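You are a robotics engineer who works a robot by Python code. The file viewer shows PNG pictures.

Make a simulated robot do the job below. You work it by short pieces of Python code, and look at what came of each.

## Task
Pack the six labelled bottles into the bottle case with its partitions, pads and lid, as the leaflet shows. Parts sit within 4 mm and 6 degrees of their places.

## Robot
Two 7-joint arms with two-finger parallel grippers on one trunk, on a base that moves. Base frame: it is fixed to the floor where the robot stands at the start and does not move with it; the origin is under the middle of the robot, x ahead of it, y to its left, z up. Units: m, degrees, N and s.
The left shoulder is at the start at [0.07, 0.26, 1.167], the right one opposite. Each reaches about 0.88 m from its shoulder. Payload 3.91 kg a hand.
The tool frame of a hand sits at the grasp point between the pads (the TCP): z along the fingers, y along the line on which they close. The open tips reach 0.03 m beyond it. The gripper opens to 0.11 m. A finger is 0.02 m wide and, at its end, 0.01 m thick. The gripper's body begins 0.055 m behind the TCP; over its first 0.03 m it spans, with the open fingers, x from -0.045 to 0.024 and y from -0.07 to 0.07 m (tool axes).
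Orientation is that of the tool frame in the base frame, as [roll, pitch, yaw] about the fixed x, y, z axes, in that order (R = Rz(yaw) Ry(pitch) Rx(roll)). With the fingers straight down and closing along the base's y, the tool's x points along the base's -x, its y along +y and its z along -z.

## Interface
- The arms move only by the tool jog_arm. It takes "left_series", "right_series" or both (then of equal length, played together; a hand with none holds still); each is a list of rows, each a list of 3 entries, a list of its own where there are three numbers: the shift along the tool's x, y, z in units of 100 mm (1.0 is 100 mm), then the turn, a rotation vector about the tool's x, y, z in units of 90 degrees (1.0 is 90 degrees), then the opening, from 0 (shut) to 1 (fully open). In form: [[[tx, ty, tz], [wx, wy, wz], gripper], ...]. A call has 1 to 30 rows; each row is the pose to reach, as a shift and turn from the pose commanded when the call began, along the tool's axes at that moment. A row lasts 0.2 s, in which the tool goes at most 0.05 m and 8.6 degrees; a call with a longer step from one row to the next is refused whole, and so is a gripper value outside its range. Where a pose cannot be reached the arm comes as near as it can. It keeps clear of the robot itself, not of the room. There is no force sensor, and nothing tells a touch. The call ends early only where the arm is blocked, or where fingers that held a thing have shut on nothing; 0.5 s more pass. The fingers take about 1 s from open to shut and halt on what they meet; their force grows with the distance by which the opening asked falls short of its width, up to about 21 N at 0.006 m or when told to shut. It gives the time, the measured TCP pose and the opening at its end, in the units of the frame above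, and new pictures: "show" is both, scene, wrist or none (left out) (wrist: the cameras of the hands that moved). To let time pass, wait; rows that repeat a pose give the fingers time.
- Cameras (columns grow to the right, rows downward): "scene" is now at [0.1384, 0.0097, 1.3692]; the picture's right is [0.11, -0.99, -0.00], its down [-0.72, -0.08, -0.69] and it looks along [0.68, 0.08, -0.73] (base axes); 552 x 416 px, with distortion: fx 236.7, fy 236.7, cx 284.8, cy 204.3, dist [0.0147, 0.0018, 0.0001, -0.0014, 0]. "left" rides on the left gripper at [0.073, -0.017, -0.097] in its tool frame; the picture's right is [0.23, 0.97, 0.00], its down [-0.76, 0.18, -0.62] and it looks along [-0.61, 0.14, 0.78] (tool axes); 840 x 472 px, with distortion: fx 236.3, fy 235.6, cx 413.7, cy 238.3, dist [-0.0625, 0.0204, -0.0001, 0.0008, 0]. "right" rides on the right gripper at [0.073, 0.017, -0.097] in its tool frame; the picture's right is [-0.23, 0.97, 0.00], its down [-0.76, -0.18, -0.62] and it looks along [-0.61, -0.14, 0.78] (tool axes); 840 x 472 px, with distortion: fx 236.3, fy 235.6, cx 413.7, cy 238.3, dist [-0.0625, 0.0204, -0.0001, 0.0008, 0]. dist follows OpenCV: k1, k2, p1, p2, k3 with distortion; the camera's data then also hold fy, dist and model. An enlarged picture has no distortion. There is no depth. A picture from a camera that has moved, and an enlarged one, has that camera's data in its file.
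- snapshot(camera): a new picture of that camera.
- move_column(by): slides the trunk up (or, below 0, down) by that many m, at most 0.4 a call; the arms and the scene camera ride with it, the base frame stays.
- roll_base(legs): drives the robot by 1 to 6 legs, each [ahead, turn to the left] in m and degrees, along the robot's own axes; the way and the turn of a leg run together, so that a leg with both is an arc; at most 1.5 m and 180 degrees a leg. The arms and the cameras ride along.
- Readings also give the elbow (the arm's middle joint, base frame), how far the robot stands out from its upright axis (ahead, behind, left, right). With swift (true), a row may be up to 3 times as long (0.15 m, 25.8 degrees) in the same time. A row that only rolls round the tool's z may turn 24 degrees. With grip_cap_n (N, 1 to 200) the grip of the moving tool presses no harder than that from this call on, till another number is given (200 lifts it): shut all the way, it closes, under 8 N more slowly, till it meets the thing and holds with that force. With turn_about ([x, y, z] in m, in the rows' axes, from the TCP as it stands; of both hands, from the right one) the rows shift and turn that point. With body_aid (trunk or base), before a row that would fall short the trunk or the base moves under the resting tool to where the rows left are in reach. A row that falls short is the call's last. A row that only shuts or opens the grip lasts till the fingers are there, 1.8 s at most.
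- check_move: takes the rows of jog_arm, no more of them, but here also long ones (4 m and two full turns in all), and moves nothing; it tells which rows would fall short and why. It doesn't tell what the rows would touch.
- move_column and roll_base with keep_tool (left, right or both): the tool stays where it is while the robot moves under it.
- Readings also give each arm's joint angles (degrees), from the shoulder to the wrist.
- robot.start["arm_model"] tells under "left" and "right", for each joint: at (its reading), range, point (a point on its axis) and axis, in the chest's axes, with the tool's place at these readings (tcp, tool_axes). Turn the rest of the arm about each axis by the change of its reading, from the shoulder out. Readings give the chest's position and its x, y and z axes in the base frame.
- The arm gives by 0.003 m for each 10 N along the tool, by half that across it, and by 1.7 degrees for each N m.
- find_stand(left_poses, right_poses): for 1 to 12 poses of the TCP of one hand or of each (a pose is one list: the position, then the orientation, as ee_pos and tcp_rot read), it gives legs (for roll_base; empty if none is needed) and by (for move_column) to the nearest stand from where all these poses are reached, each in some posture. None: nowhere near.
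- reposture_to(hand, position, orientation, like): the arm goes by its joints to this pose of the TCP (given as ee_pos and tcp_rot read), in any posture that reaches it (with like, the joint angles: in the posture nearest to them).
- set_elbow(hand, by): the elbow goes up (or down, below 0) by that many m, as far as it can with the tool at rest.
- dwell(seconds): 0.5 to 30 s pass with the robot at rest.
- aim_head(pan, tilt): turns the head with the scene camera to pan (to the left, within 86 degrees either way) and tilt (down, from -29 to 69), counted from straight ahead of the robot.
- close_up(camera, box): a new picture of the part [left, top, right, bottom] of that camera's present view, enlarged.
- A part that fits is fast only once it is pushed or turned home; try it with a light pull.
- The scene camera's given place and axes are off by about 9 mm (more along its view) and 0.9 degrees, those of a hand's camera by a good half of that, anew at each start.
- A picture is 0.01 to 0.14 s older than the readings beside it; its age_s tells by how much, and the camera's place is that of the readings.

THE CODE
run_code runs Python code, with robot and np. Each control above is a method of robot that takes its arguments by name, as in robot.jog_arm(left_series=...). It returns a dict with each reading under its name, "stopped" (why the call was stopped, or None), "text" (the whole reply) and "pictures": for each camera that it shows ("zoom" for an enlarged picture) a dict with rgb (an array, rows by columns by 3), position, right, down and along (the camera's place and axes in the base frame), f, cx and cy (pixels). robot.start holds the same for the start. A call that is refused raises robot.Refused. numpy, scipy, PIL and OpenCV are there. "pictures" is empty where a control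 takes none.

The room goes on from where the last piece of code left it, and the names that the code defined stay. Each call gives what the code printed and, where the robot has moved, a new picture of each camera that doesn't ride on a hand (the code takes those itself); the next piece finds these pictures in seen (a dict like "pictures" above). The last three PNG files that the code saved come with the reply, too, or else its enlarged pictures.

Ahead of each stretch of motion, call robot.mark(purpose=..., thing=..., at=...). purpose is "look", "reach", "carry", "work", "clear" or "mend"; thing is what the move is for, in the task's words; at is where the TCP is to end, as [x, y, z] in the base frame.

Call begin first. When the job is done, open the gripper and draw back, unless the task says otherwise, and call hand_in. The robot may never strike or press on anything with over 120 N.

Request:
begin()

```text
The code runs in /workdir/runs/start0.
t: 0.0
left_ee_pos: [0.5838, 0.2452, 1.2325]
left_tcp_rot: [179.9, 0.0, -180.0]
left_gripper_width: 0.11
left_joint angles: [139.9, 6.2, -143.8, 61.4, -83.6, 63.3, 123.4]
left_elbow: [0.3313, 0.2802, 1.4403]
right_ee_pos: [0.361, -0.5278, 1.1721]
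right_tcp_rot: [-180.0, 0.0, 180.0]
right_gripper_width: 0.1099
right_joint angles: [155.5, 0.8, 117.1, 110.9, 35.4, 51.1, 148.2]
right_elbow: [0.237, -0.2949, 1.506]
trunk travel left (down, up): [-0.677, 0.263]
robot x, y, heading: [0.0011, -0.0032, -0.0]
stands out: [0.637, 0.284, 0.362, 0.597]
chest position: [0.0008, -0.0002, 1.1688]
chest axes: [[1.0, 0.0, -0.0002], [0.0, 1.0, 0.0001], [0.0002, -0.0001, 1.0]]
head pan, tilt: [6.3, 46.7]
at 0 s; pictures: scene
```

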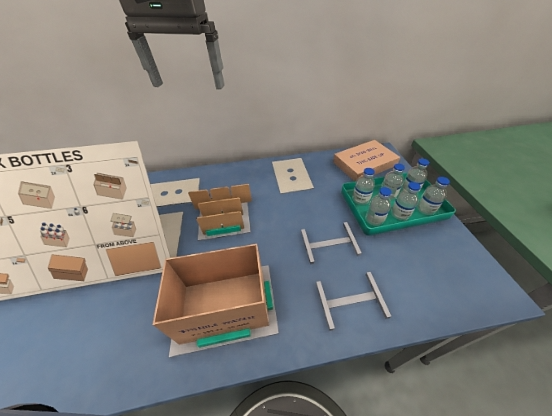

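```python
import pprint
print(robot.start.keys())
pprint.pprint(robot.start['arm_model'])
p=robot.start['pictures']['scene']
print({k:v for k,v in p.items() if k!='rgb'})
r=robot.close_up(camera='scene',box=[0,135,180,300])
r=robot.close_up(camera='scene',box=[140,150,330,290])
r=robot.close_up(camera='scene',box=[320,125,470,245])
```

```text
dict_keys(['stopped', 'text', 't', 'left_ee_pos', 'left_tcp_rot', 'left_gripper_width', 'left_joint angles', 'left_elbow', 'right_ee_pos', 'right_tcp_rot', 'right_gripper_width', 'right_joint angles', 'right_elbow', 'trunk travel left (down, up)', 'robot x, y, heading', 'stands out', 'chest position', 'chest axes', 'head pan, tilt', 'pictures', 'arm_model'])
{'left': {'at': [139.89, 6.18, -143.77, 61.4, -83.65, 63.25, 123.38],
          'axis': [[0.0, -1.0, 0.0001],
                   [-0.7649, 0.0001, 0.6442],
                   [-0.6404, -0.1078, -0.7604],
                   [0.3961, 0.8019, -0.4472],
                   [-0.2473, -0.3759, -0.893],
                   [-0.835, 0.5502, -0.0003],
                   [-0.0003, 0.0001, 1.0]],
          'point': [[0.0698, 0.1879, 0.0001],
                    [0.0698, 0.2602, 0.0001],
                    [0.1425, 0.2725, 0.0864],
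                    [0.3326, 0.2828, 0.2732],
                    [0.5454, 0.1867, 0.2894],
                    [0.5835, 0.2445, 0.2545],
                    [0.5836, 0.2445, 0.1995]],
          'range': [[-66.0, 170.0],
                    [-23.0, 147.0],
                    [-147.0, 147.0],
                    [2.0, 144.0],
                    [-84.0, 84.0],
                    [-115.0, 115.0],
                    [-172.0, 172.0]],
          'slides': [False, False, False, False, False, False, False],
          'tcp': [0.5836, 0.2445, 0.0645],
          'tool_axes': [[-1.0, 0.0, -0.0003],
                        [0.0, 1.0, -0.0001],
                        [0.0003, -0.0001, -1.0]]},
 'right': {'at': [155.51, 0.79, 117.08, 110.92, 35.38, 51.13, 148.16],
           'axis': [[0.0, -1.0, 0.0001],
                    [0.9101, 0.0, -0.4144],
                    [0.4144, -0.0138, 0.91],
                    [0.8129, 0.4551, -0.3633],
                    [0.5332, -0.3307, 0.7787],
                    [0.5272, 0.8497, -0.0001],
                    [0.0001, -0.0001, -1.0]],
           'point': [[0.0698, -0.1877, 0.0001],
                     [0.0698, -0.2601, 0.0001],
                     [0.1169, -0.2616, 0.1034],
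                     [0.2393, -0.2929, 0.3382],
                     [0.3102, -0.495, 0.2437],
                     [0.3615, -0.5268, 0.195],
                     [0.3615, -0.5268, 0.14]],
           'range': [[-66.0, 170.0],
                     [-23.0, 147.0],
                     [-147.0, 147.0],
                     [2.0, 144.0],
                     [-84.0, 84.0],
                     [-115.0, 115.0],
                     [-172.0, 172.0]],
           'slides': [False, False, False, False, False, False, False],
           'tcp': [0.3615, -0.5269, 0.005],
           'tool_axes': [[-1.0, -0.0005, -0.0001],
                         [-0.0005, 1.0, -0.0001],
                         [0.0001, -0.0001, -1.0]]}}
{'position': array([0.1384, 0.0097, 1.3692]), 'right': array([ 1.102e-01, -9.939e-01, -1.000e-04]), 'down': array([-0.7233, -0.0801, -0.6859]), 'along': array([ 0.6817,  0.0756, -0.7277]), 'f': 236.7, 'cx': 284.8, 'cy': 204.3, 'fy': 236.7, 'dist': array([ 0.0147,  0.0018,  0.0001, -0.0014,  0.    ]), 'model': 'radial', 'age_s': 0.03}
at 0 s; pictures: 002_zoom.png, 003_zoom.png, 004_zoom.png
```

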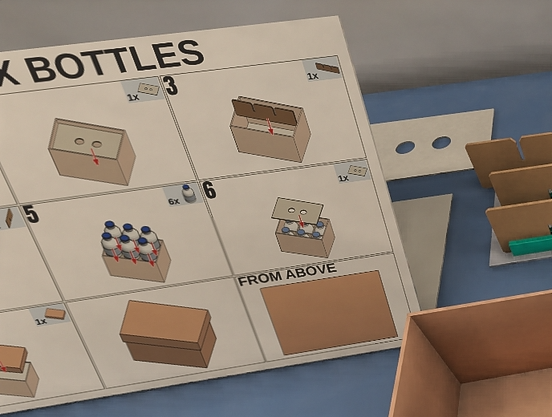

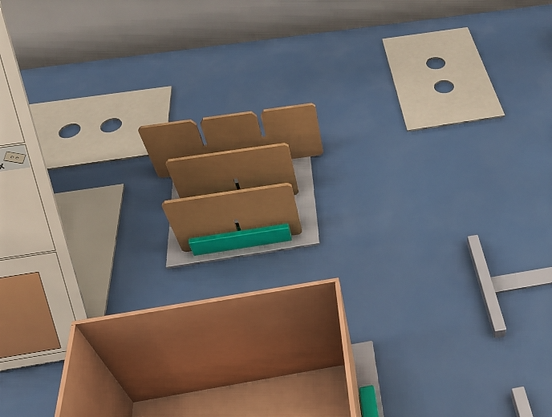

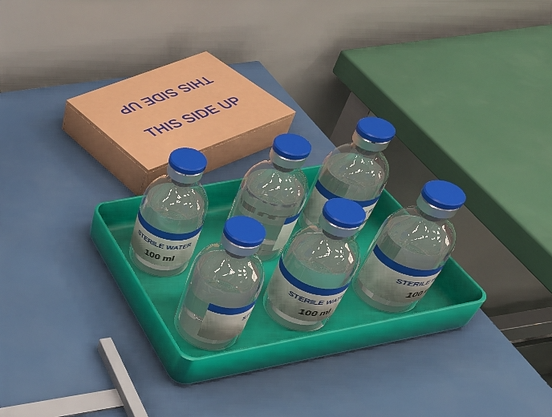

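```python
from PIL import Image
import cv2
def save(p,name,scale=1):
    im=Image.fromarray(p['rgb'])
    if scale!=1: im=im.resize((int(im.width*scale),int(im.height*scale)),Image.LANCZOS)
    im.save(name)
S0=robot.start['pictures']['scene']
L0=robot.snapshot(camera='left')['pictures']['left']
R0=robot.snapshot(camera='right')['pictures']['right']
save(L0,'l.png',1.5);save(R0,'r.png',1.5)
print({k:v for k,v in L0.items() if k!='rgb'})
print({k:v for k,v in R0.items() if k!='rgb'})
```

```text
{'position': array([0.5102, 0.2277, 1.3285]), 'right': array([-2.283e-01,  9.736e-01,  4.000e-04]), 'down': array([0.7607, 0.1782, 0.6241]), 'along': array([ 0.6076,  0.1427, -0.7814]), 'f': 236.3, 'cx': 413.7, 'cy': 238.3, 'fy': 235.6, 'dist': array([-0.0625,  0.0204, -0.0001,  0.0008,  0.    ]), 'model': 'radial', 'age_s': 0.027}
{'position': array([ 0.289 , -0.51  ,  1.2698]), 'right': array([0.2278, 0.9738, 0.0013]), 'down': array([ 0.761 , -0.1788,  0.6236]), 'along': array([ 0.6075, -0.1411, -0.7817]), 'f': 236.3, 'cx': 413.7, 'cy': 238.3, 'fy': 235.6, 'dist': array([-0.0625,  0.0204, -0.0001,  0.0008,  0.    ]), 'model': 'radial', 'age_s': 0.024}
at 0 s; pictures: l.png, r.png
```

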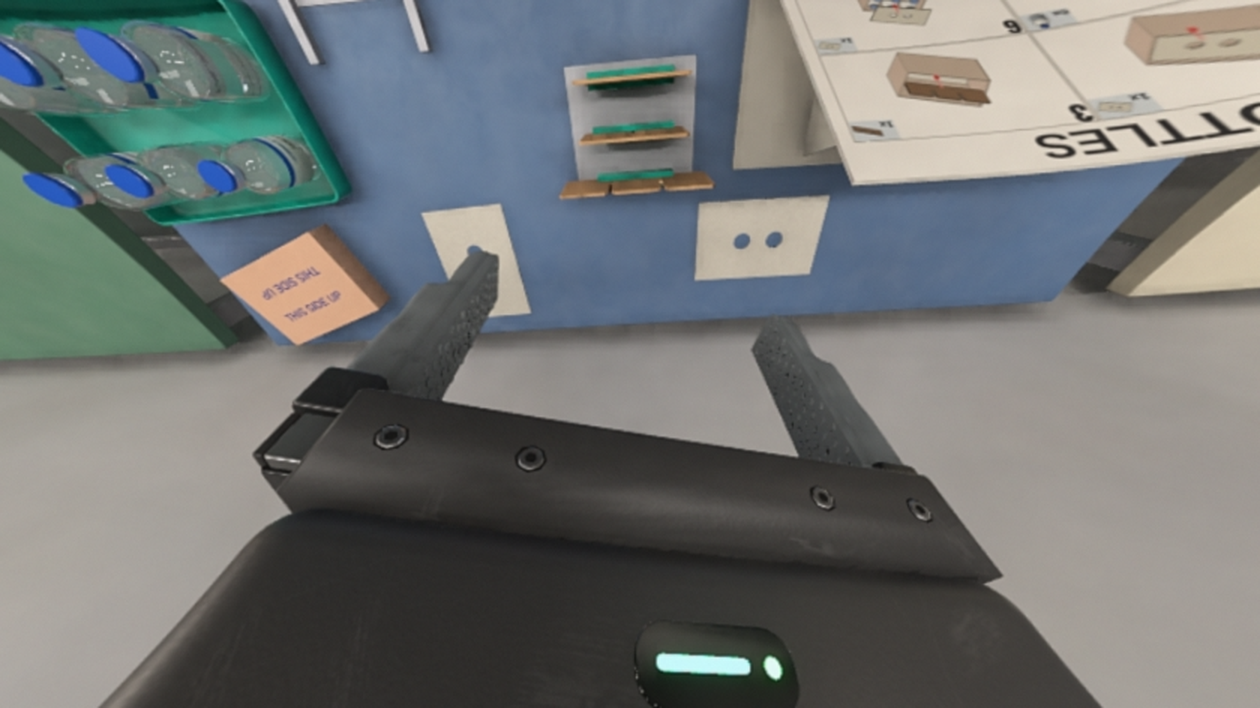

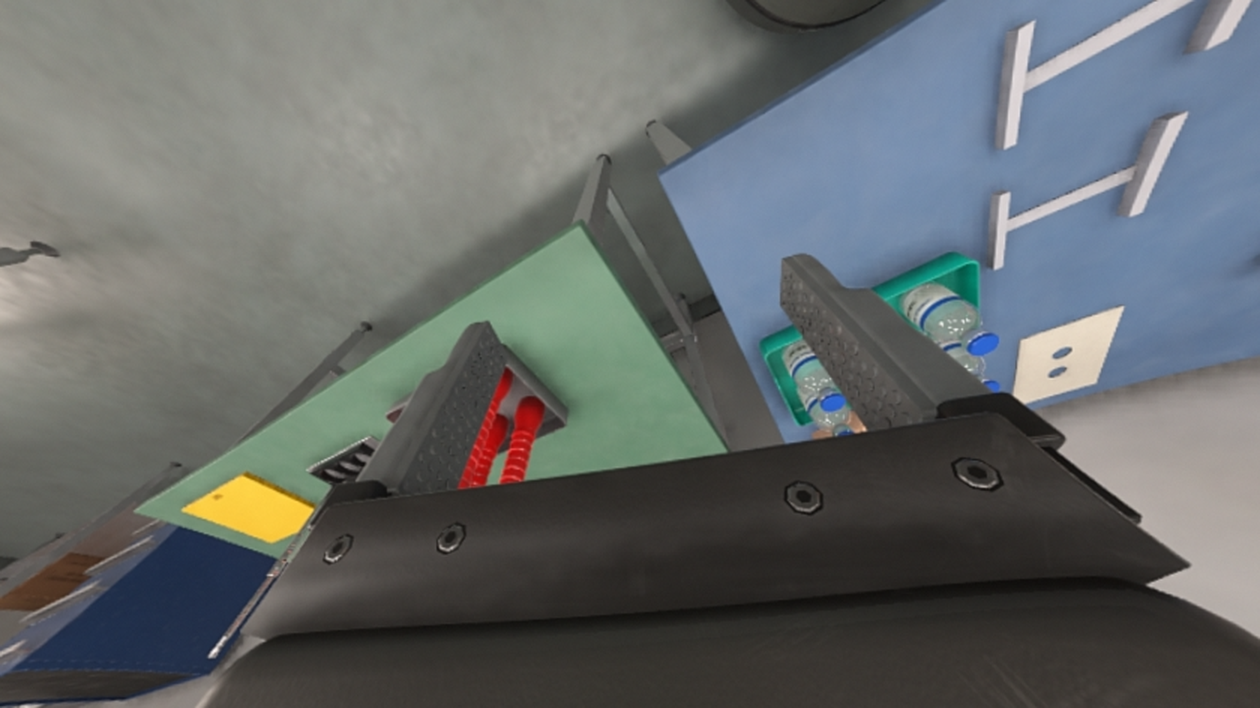

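```python
robot.mark(purpose="look",thing="leaflet",at=[0.5838,0.2452,1.2325])
r=robot.aim_head(pan=35,tilt=42)
print(r['text'])
S1=r['pictures']['scene']
```

```text
t: 1.3
left_ee_pos: [0.5838, 0.2452, 1.2325]
left_tcp_rot: [179.9, 0.0, -180.0]
left_gripper_width: 0.11
left_joint angles: [139.9, 6.2, -143.8, 61.4, -83.6, 63.3, 123.4]
left_elbow: [0.3313, 0.2802, 1.4403]
right_ee_pos: [0.361, -0.5278, 1.1721]
right_tcp_rot: [-180.0, 0.0, 180.0]
right_gripper_width: 0.1099
right_joint angles: [155.5, 0.8, 117.1, 110.9, 35.4, 51.1, 148.2]
right_elbow: [0.237, -0.2949, 1.506]
trunk travel left (down, up): [-0.677, 0.263]
robot x, y, heading: [0.0011, -0.0032, -0.0]
stands out: [0.637, 0.284, 0.362, 0.597]
chest position: [0.0008, -0.0002, 1.1688]
chest axes: [[1.0, 0.0, -0.0002], [0.0, 1.0, 0.0001], [0.0002, -0.0001, 1.0]]
head pan, tilt: [35.0, 42.1]
at 1 s; pictures: scene
```

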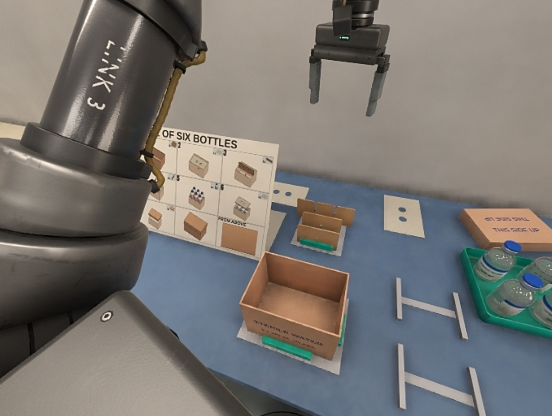

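```python
print({k:v for k,v in S1.items() if k!='rgb'})
r=robot.close_up(camera='scene',box=[135,120,290,260])
save(r['pictures']['zoom'],'a.png',2)
r=robot.close_up(camera='scene',box=[140,135,230,205])
save(r['pictures']['zoom'],'b.png',2)
r=robot.close_up(camera='scene',box=[135,175,225,250])
save(r['pictures']['zoom'],'c.png',2)
```

```text
{'position': array([0.1264, 0.0533, 1.3764]), 'right': array([ 5.737e-01, -8.191e-01, -2.000e-04]), 'down': array([-0.5494, -0.3846, -0.7418]), 'along': array([ 0.6075,  0.4257, -0.6706]), 'f': 236.7, 'cx': 284.8, 'cy': 204.3, 'fy': 236.7, 'dist': array([ 0.0147,  0.0018,  0.0001, -0.0014,  0.    ]), 'model': 'radial', 'age_s': 0.026}
at 1 s; pictures: a.png, b.png, c.png
```

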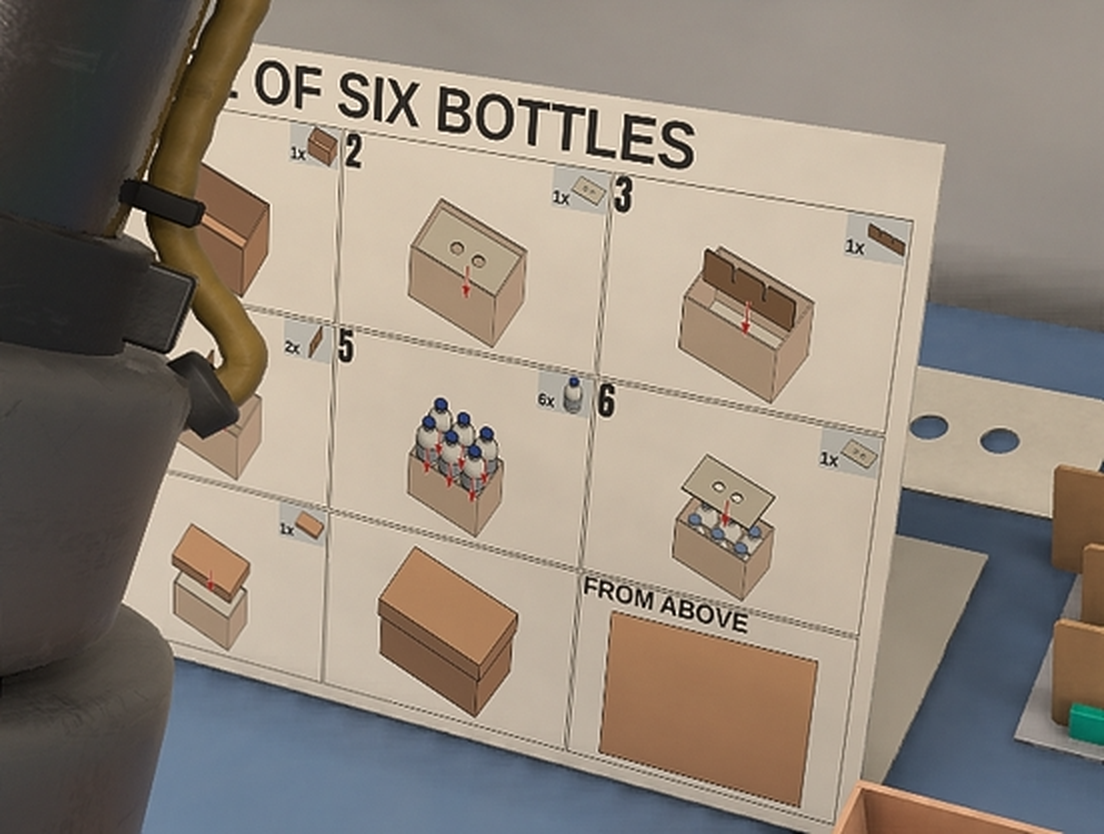

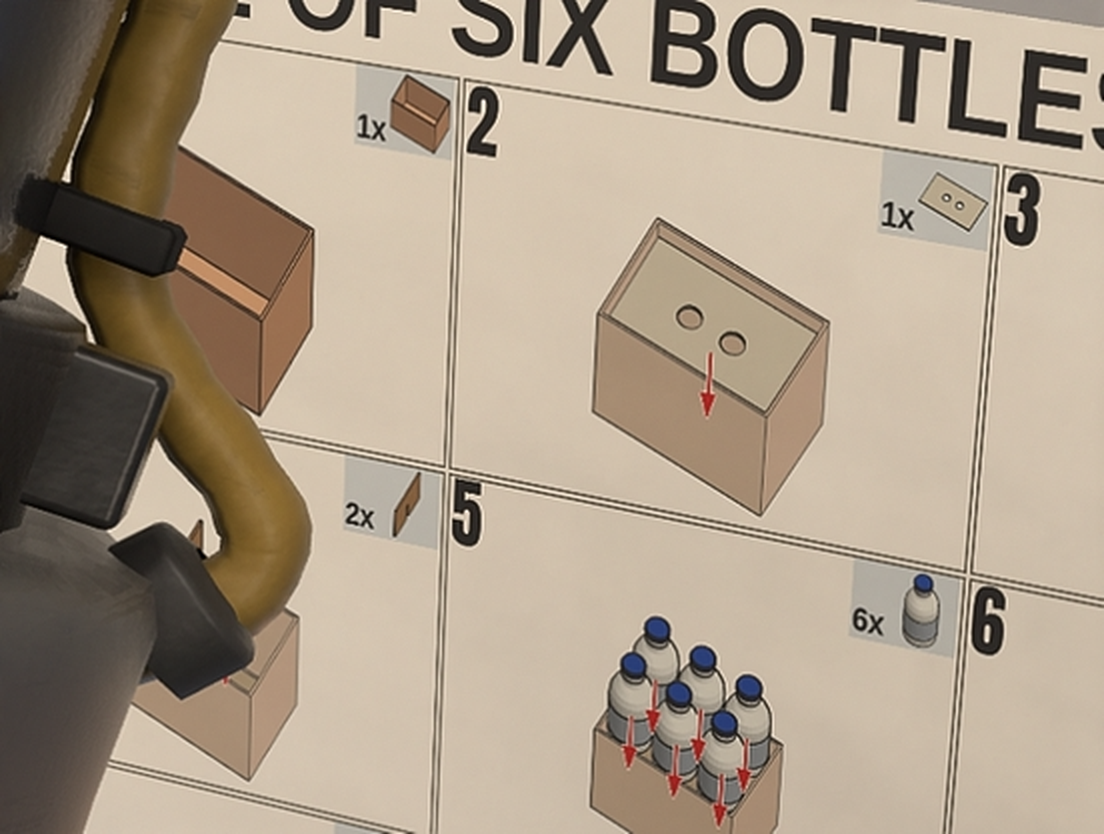

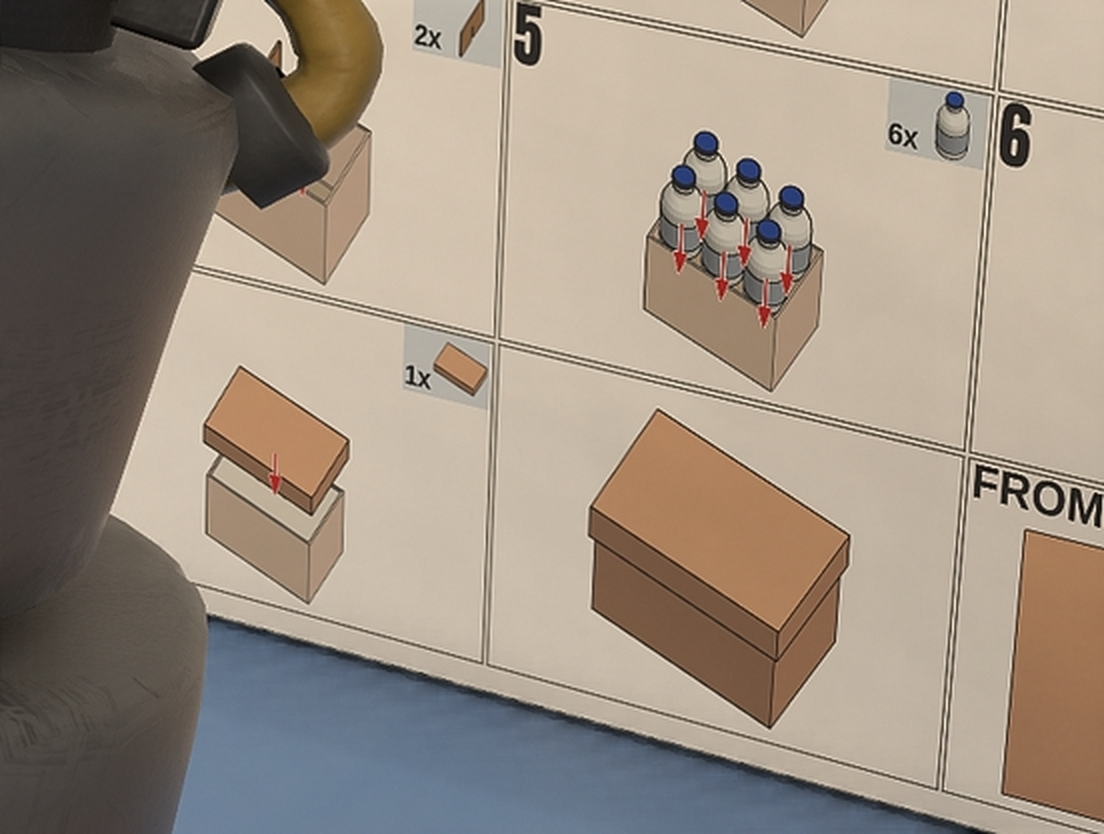

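```python
from scipy.spatial.transform import Rotation as Rot
from PIL import ImageDraw
def info(p): return {k:v for k,v in p.items() if k!='rgb'}
def Kmat(p): return np.array([[p['f'],0,p['cx']],[0,p.get('fy',p['f']),p['cy']],[0,0,1.]])
def Rcam(p):
    M=np.array([p['right'],p['down'],p['along']],float).T
    u,s,vt=np.linalg.svd(M); return u@vt
def normpt(p,uv):
    d=p.get('dist'); 
    if d is None: d=np.zeros(5)
    n=cv2.undistortPointsIter(np.array([[uv]],float),Kmat(p),np.array(d,float),None,None,(3,50,1e-9))[0,0]
    return np.array([n[0],n[1],1.])
def ray(p,uv):
    d=Rcam(p)@normpt(p,uv); return np.array(p['position'],float),d/np.linalg.norm(d)
def onz(p,uv,z):
    o,d=ray(p,uv); return o+d*(z-o[2])/d[2]
def proj(p,X):
    X=np.atleast_2d(np.array(X,float)); c=(X-p['position'])@Rcam(p)
    d=p.get('dist'); 
    if d is None: d=np.zeros(5)
    return cv2.projectPoints(c,np.zeros(3),np.zeros(3),Kmat(p),np.array(d,float))[0][:,0]
def tri(obs):
    A=np.zeros((3,3));b=np.zeros(3)
    rs=[ray(p,uv) for p,uv in obs]
    for o,d in rs:
        M=np.eye(3)-np.outer(d,d);A+=M;b+=M@o
    X=np.linalg.solve(A,b)
    return X,[round(float(np.linalg.norm(np.cross(X-o,d))),4) for o,d in rs]
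def zoom(cam,box,name=None,scale=None):
    r=robot.close_up(camera=cam,box=[int(b) for b in box]); p=r['pictures']['zoom']; p['cam']=cam
    if name: save(p,name,scale or (2 if cam=='scene' else 1.5))
    return p
np.set_printoptions(precision=4,suppress=True,linewidth=160)
zs1=zoom('scene',[225,240,405,376],'a.png')
zs2=zoom('scene',[265,170,435,298],'b.png')
zl1=zoom('left',[270,20,590,200],'c.png')
print(info(zs1),zs1['rgb'].shape);print(info(zl1),zl1['rgb'].shape)
```

```text
{'position': array([0.1264, 0.0533, 1.3764]), 'right': array([ 0.5737, -0.8191, -0.0002]), 'down': array([-0.5494, -0.3846, -0.7418]), 'along': array([ 0.6075,  0.4257, -0.6706]), 'f': 727.7, 'cx': 183.2, 'cy': -108.0, 'age_s': 0.026, 'cam': 'scene'} (417, 552, 3)
{'position': array([0.5103, 0.2277, 1.3285]), 'right': array([-0.2282,  0.9736,  0.0004]), 'down': array([0.7607, 0.1782, 0.6241]), 'along': array([ 0.6076,  0.1427, -0.7814]), 'f': 585.3, 'cx': 378.5, 'cy': 569.6, 'age_s': 0.023, 'cam': 'left'} (475, 840, 3)
at 1 s; pictures: a.png, b.png, c.png
```

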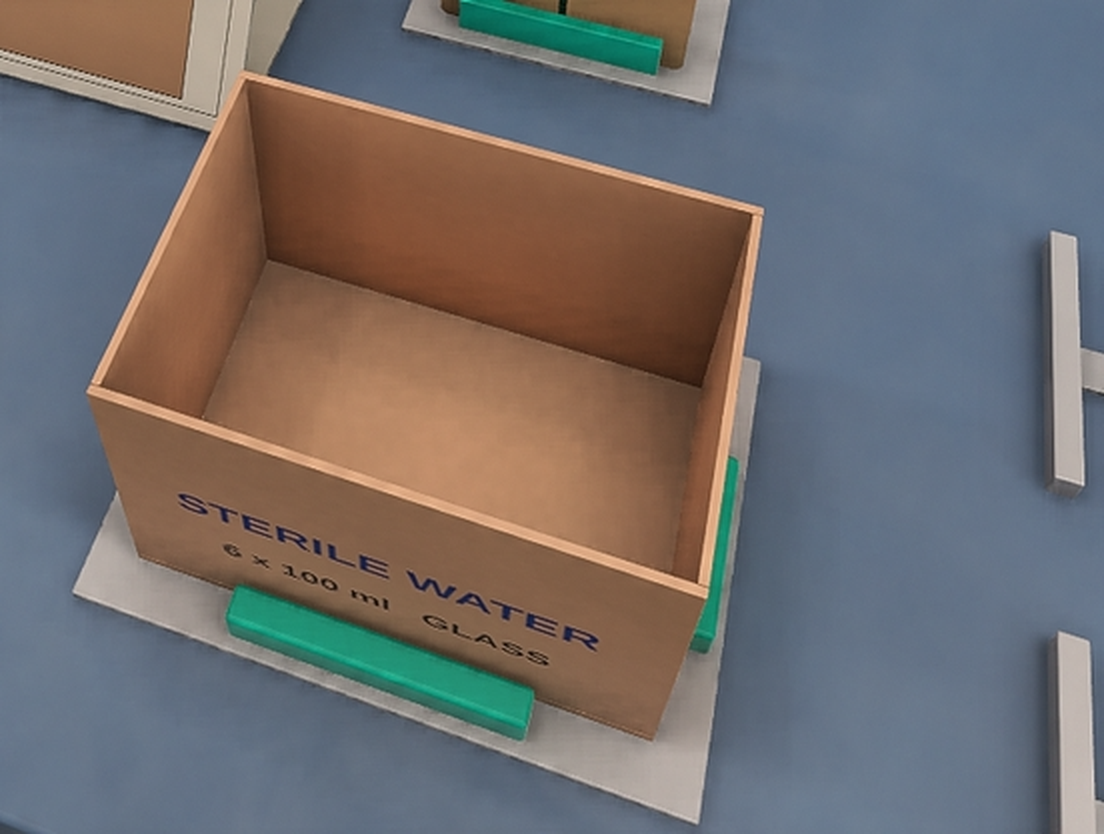

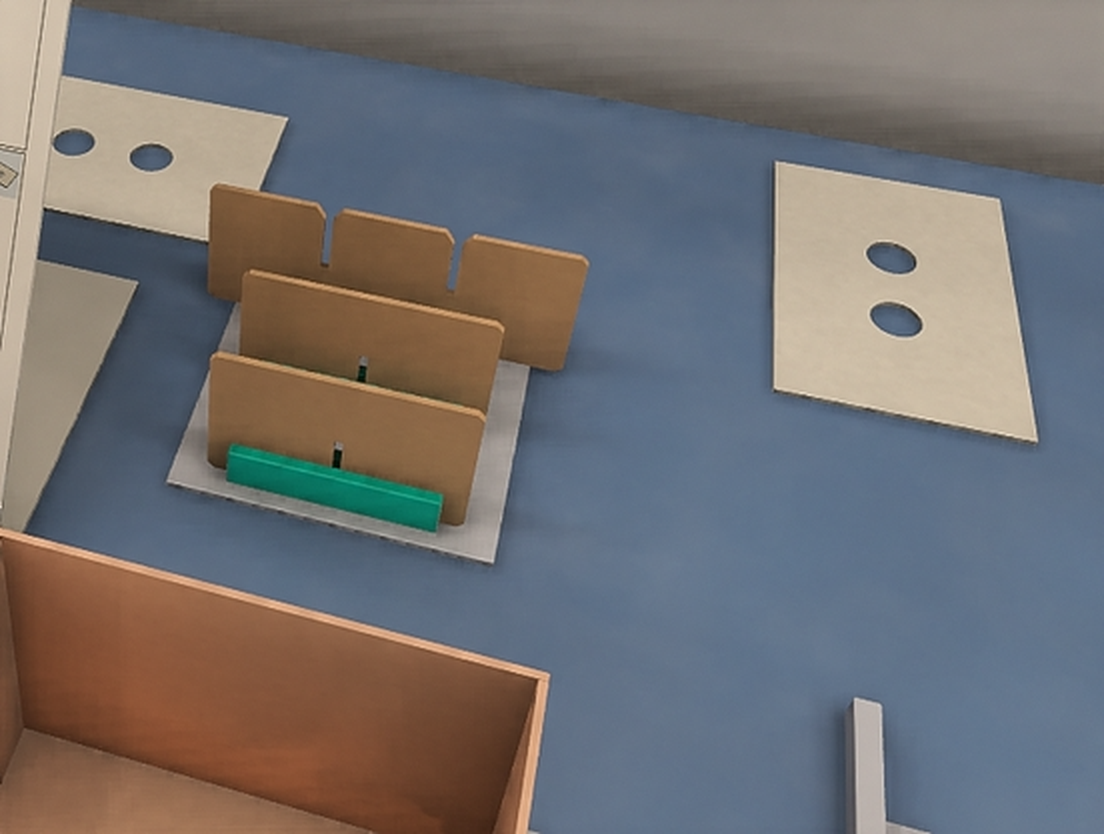

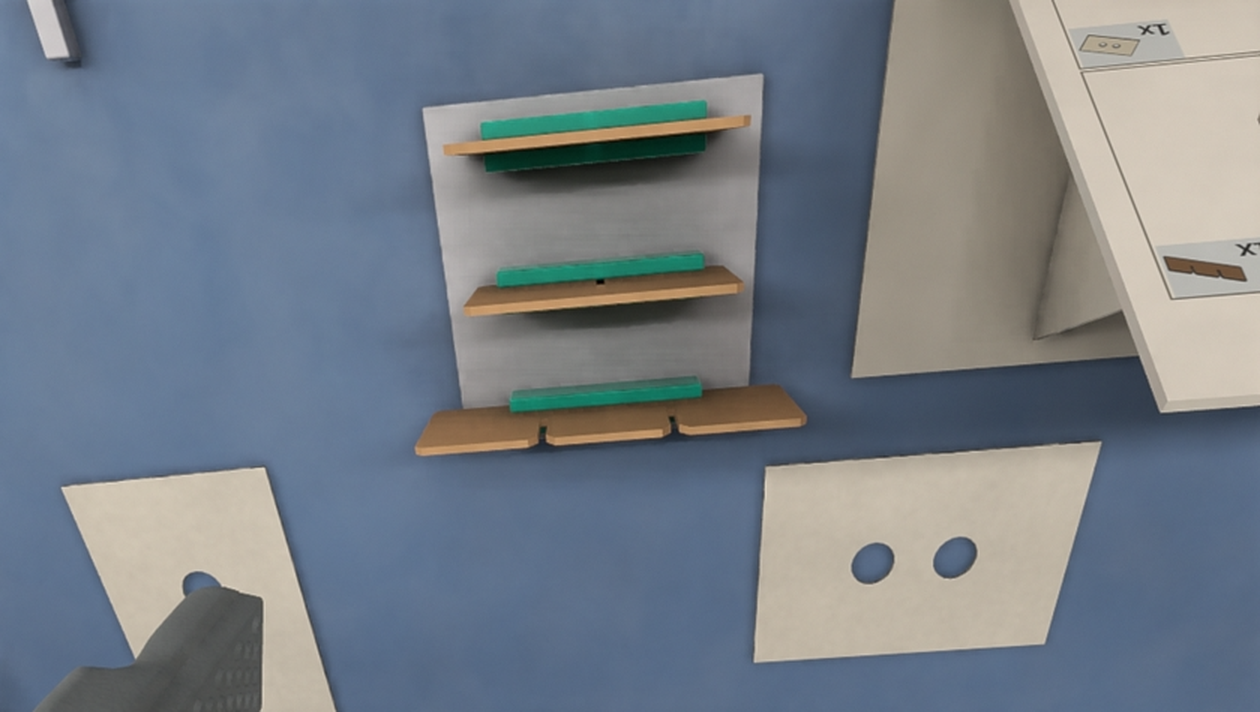

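```python
def U(p,u,v,s=None):
    s=s or (2 if p.get('cam')=='scene' else 1.5)
    return (p,((u+.5)/s-.5,(v+.5)/s-.5))
pts={'padR_nl':[U(zs2,775,389),U(zl1,265,467)],
'padR_nr':[U(zs2,1038,440),U(zl1,62,487)],
'rack_nl':[U(zs2,167,482),U(zl1,763,74)],
'rack_nr':[U(zs2,494,561),U(zl1,423,108)],
'padL_fr':[U(zs2,289,117),U(zl1,755,661)],
'padL_h1':[U(zs2,151,157),U(zl1,873,563)],
'padL_h2':[U(zs2,73,141),U(zl1,955,557)],
'long_tl':[U(zs2,212,184),U(zl1,806,422)],
'long_tr':[U(zs2,589,257),U(zl1,416,452)],
's2_tl':[U(zs2,244,270),U(zl1,743,288)],
's2_tr':[U(zs2,504,323),U(zl1,465,311)],
's1_tl':[U(zs2,212,352),U(zl1,750,120)],
's1_tr':[U(zs2,487,413),U(zl1,444,150)],
'leafbase':[U(zs2,139,281),U(zl1,852,377)],
}
for k,o in pts.items(): print(k,*tri(o))
zs3=zoom('scene',[420,195,552,330],'a.png')
zr1=zoom('right',[560,0,840,280],'b.png')
zl2=zoom('left',[0,0,360,240],'c.png')
print(zs3['rgb'].shape,zr1['rgb'].shape,zl2['rgb'].shape)
```

```text
padR_nl [0.6759 0.0926 0.8462] [0.0116, 0.0116]
padR_nr [ 0.7118 -0.0127  0.8449] [0.0115, 0.0115]
rack_nl [0.4718 0.2884 0.8547] [0.0109, 0.0109]
rack_nr [0.5137 0.1562 0.8524] [0.0107, 0.0107]
padL_fr [0.7131 0.3735 0.8599] [0.0129, 0.0129]
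padL_h1 [0.6435 0.4151 0.8603] [0.012, 0.012]
padL_h2 [0.6294 0.455  0.8628] [0.0117, 0.0117]
long_tl [0.5766 0.3353 0.926 ] [0.0105, 0.0105]
long_tr [0.6285 0.1771 0.9215] [0.0104, 0.0104]
s2_tl [0.5379 0.2939 0.9246] [0.01, 0.01]
s2_tr [0.571  0.1899 0.9228] [0.0101, 0.0101]
s1_tl [0.4901 0.279  0.9247] [0.0097, 0.0097]
s1_tr [0.5234 0.1748 0.9223] [0.01, 0.01]
leafbase [0.564  0.3674 0.8583] [0.0117, 0.0117]
(417, 552, 3) (475, 840, 3) (475, 840, 3)
at 1 s; pictures: a.png, b.png, c.png
```

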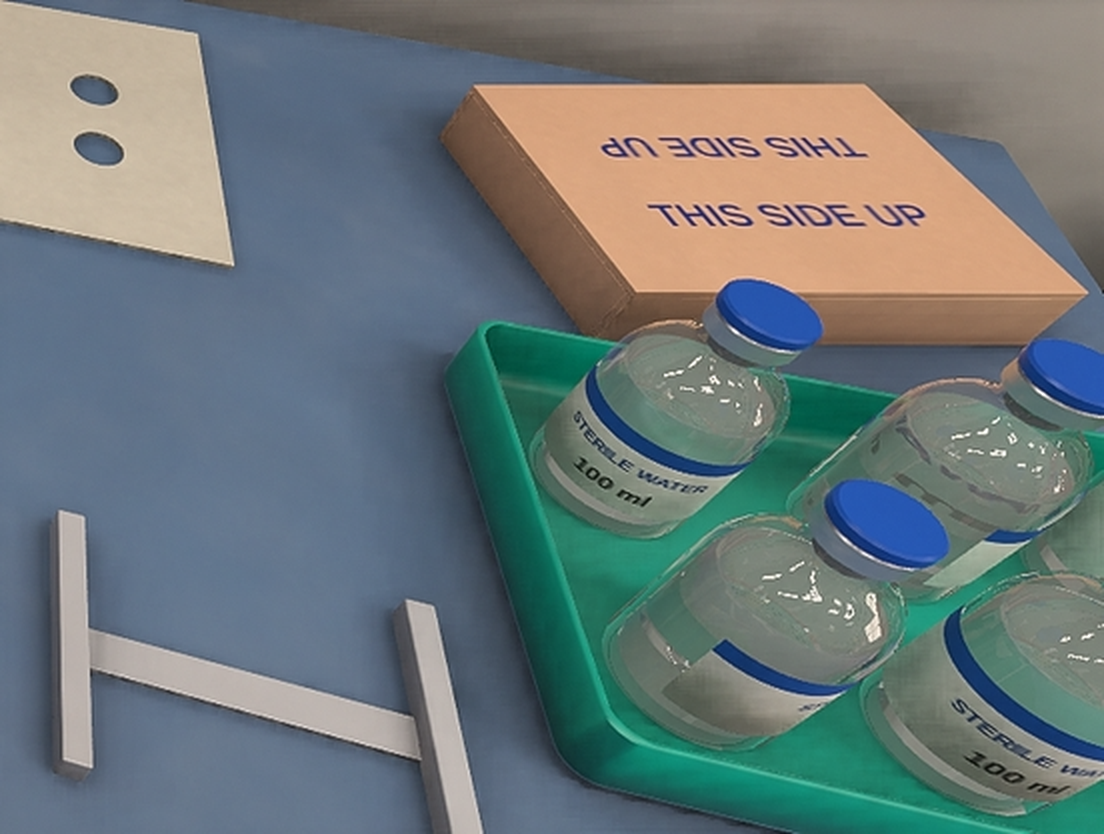

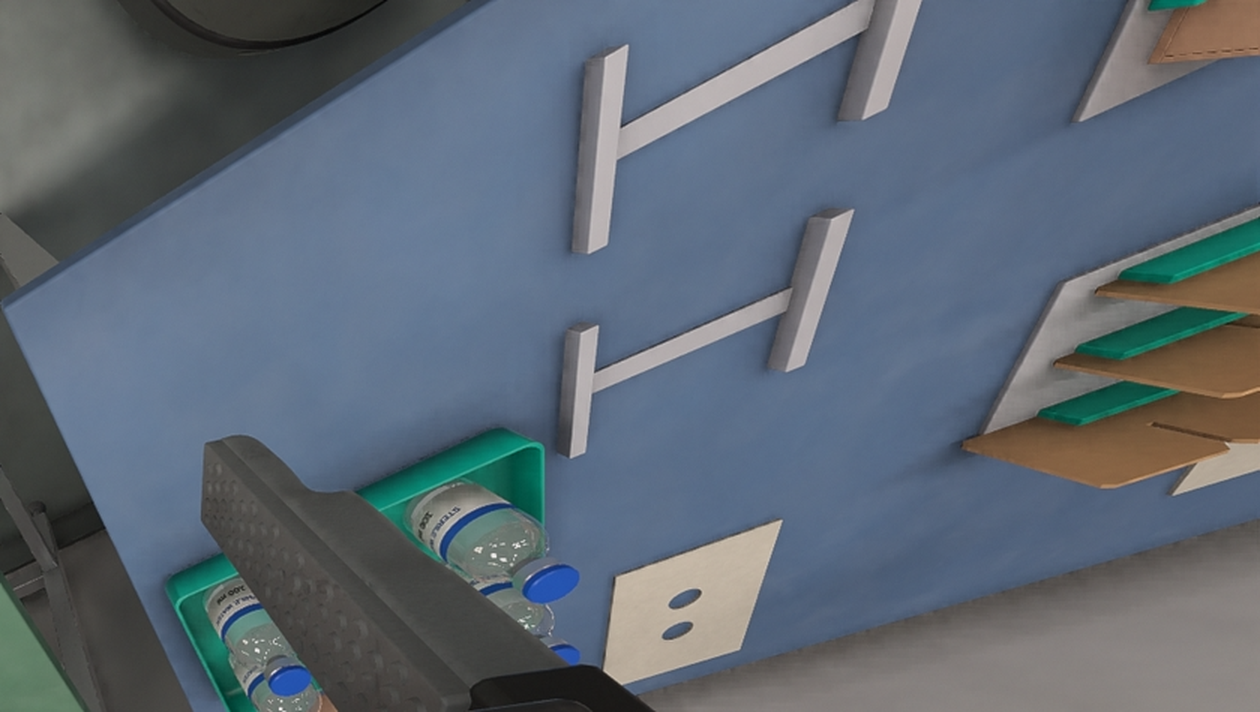

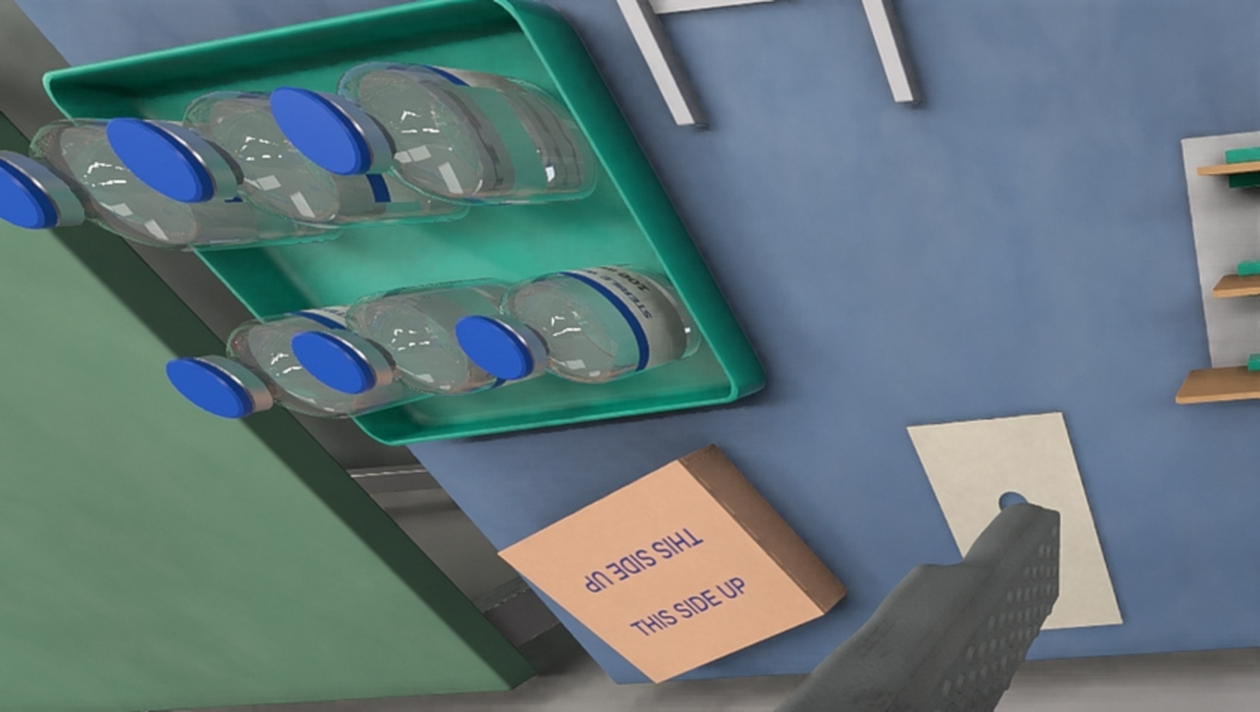

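```python
zs4=zoom('scene',[275,15,420,125],'a.png')
zl3=zoom('left',[220,130,620,355],'b.png')
zr2=zoom('right',[220,130,660,377],'c.png')
```

```text
at 1 s; pictures: a.png, b.png, c.png
```

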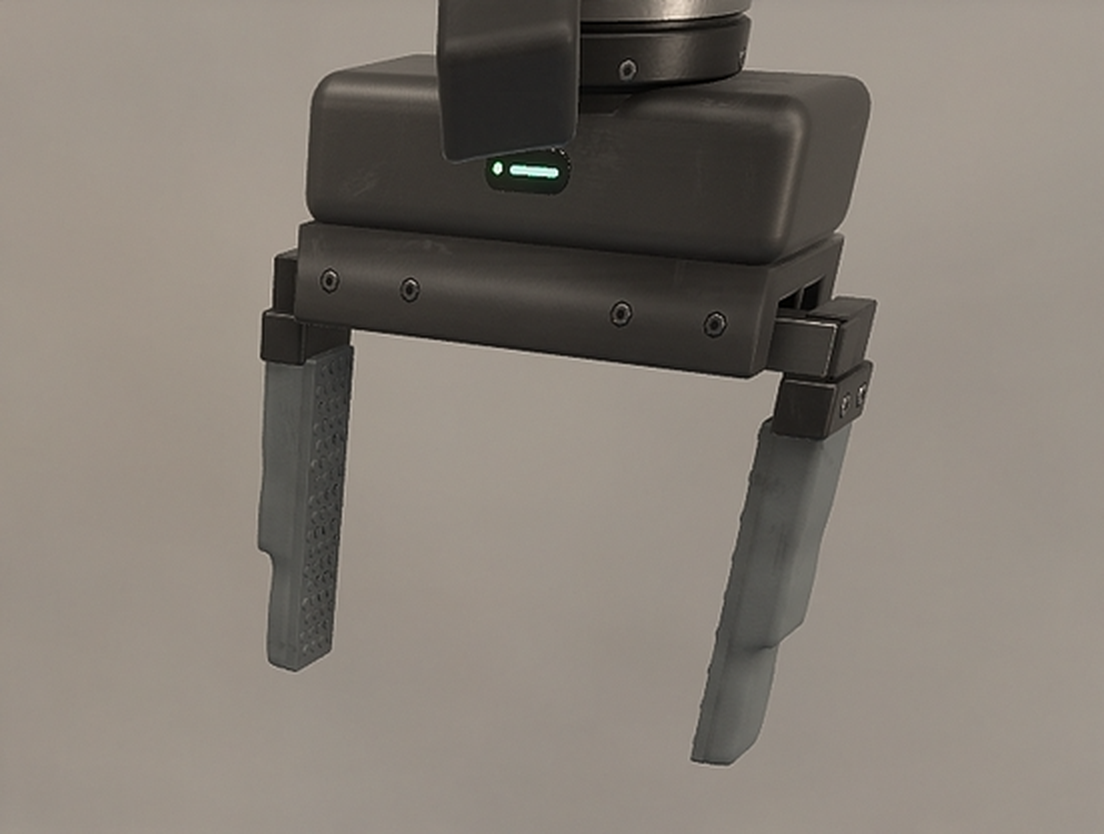

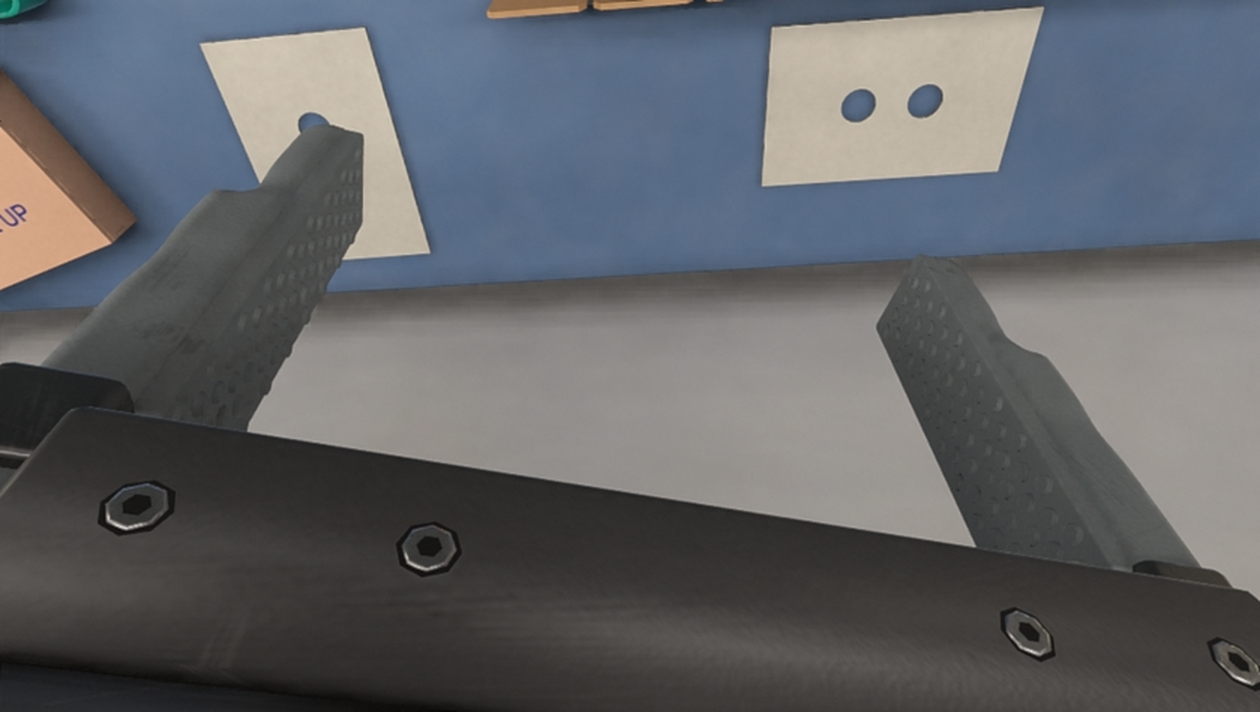

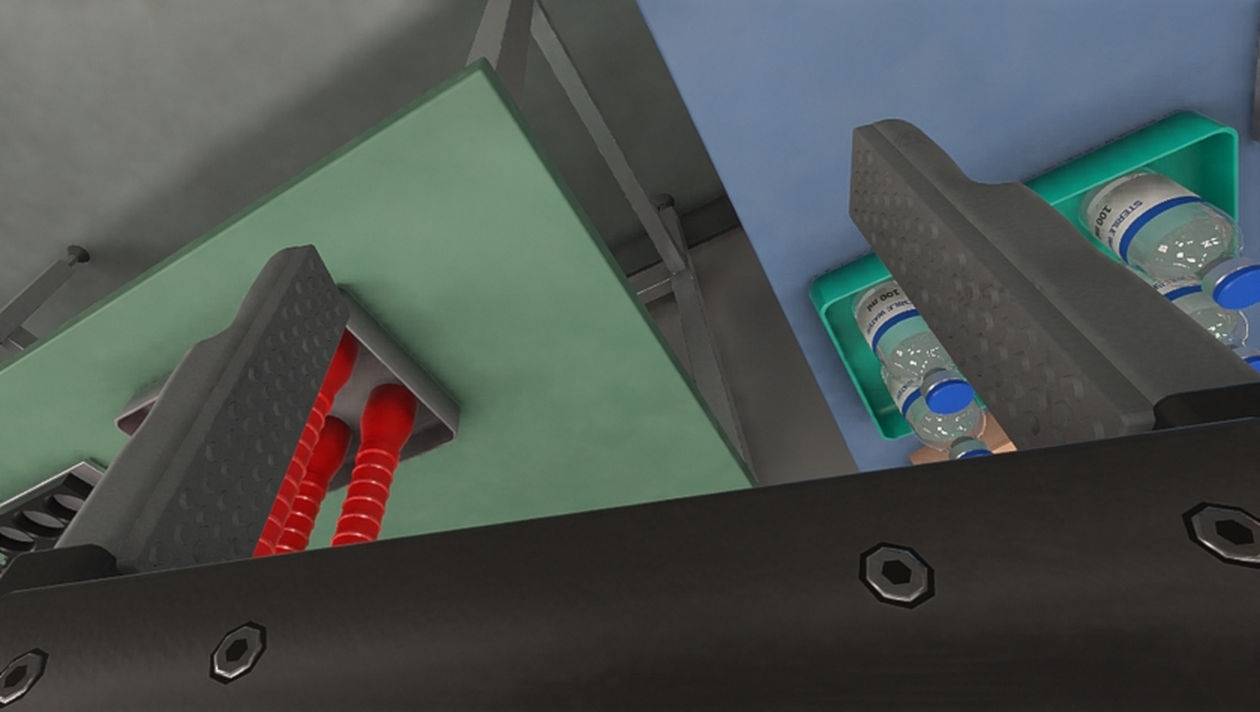

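```python
import os,json
print(os.listdir('.'))
for f in sorted(os.listdir('.')):
    if f.startswith('00') and f.endswith('.png'):
        print(f,Image.open(f).info)
print(robot.snapshot(camera='left').keys())
```

```text
['now.json', '.link', 'r.png', '.new', 'a.png', '.mark', 'c.png', '.shown', 'l.png', 'printed.txt', 'pics', 'b.png']
dict_keys(['stopped', 'text', 'taken', 'pictures'])
at 1 s; pictures: none, as the robot has not moved
```

```python
fs=sorted(os.listdir('pics'));print(fs)
for f in fs[:5]:
    if f.endswith('.png'): print(f,Image.open('pics/'+f).info)
```

```text
['000_left.json', '000_left.png', '000_right.json', '000_right.png', '000_scene.json', '000_scene.png', '001_scene.json', '001_scene.png', '002_zoom.json', '002_zoom.png', '003_zoom.json', '003_zoom.png', '004_zoom.json', '004_zoom.png', '005_left.json', '005_left.png', '006_right.json', '006_right.png', '007_scene.json', '007_scene.png', '008_scene.json', '008_scene.png', '009_zoom.json', '009_zoom.png', '010_zoom.json', '010_zoom.png', '011_zoom.json', '011_zoom.png', '012_zoom.json', '012_zoom.png', '013_zoom.json', '013_zoom.png', '014_zoom.json', '014_zoom.png', '015_zoom.json', '015_zoom.png', '016_zoom.json', '016_zoom.png', '017_zoom.json', '017_zoom.png', '018_zoom.json', '018_zoom.png', '019_zoom.json', '019_zoom.png', '020_zoom.json', '020_zoom.png', '021_left.json', '021_left.png']
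000_left.png {}
000_right.png {}
at 1 s; pictures: none, as the robot has not moved
```

```python
print(open('pics/003_zoom.json').read())
def load(n,cam):
    d=json.load(open(f'pics/{n}.json')); 
    p={k:(np.array(v) if isinstance(v,list) else v) for k,v in d.items()}
    p['rgb']=np.array(Image.open(f'pics/{n}.png').convert('RGB')); p['cam']=cam; return p
z03=load('003_zoom','scene');z04=load('004_zoom','scene')
for p,c in ((S0,'scene'),(S1,'scene'),(L0,'left'),(R0,'right')): p['cam']=c
save(z03,'a.png',2);save(z04,'b.png',2);save(S0,'c.png',2)
```

```text
{"position": [0.1384, 0.0097, 1.3692], "right": [0.1102, -0.9939, -0.0001], "down": [-0.7233, -0.0801, -0.6859], "along": [0.6817, 0.0756, -0.7277], "f": 692.1, "cx": 419.8, "cy": 162.9, "age_s": 0.03}
at 1 s; pictures: a.png, b.png, c.png
```

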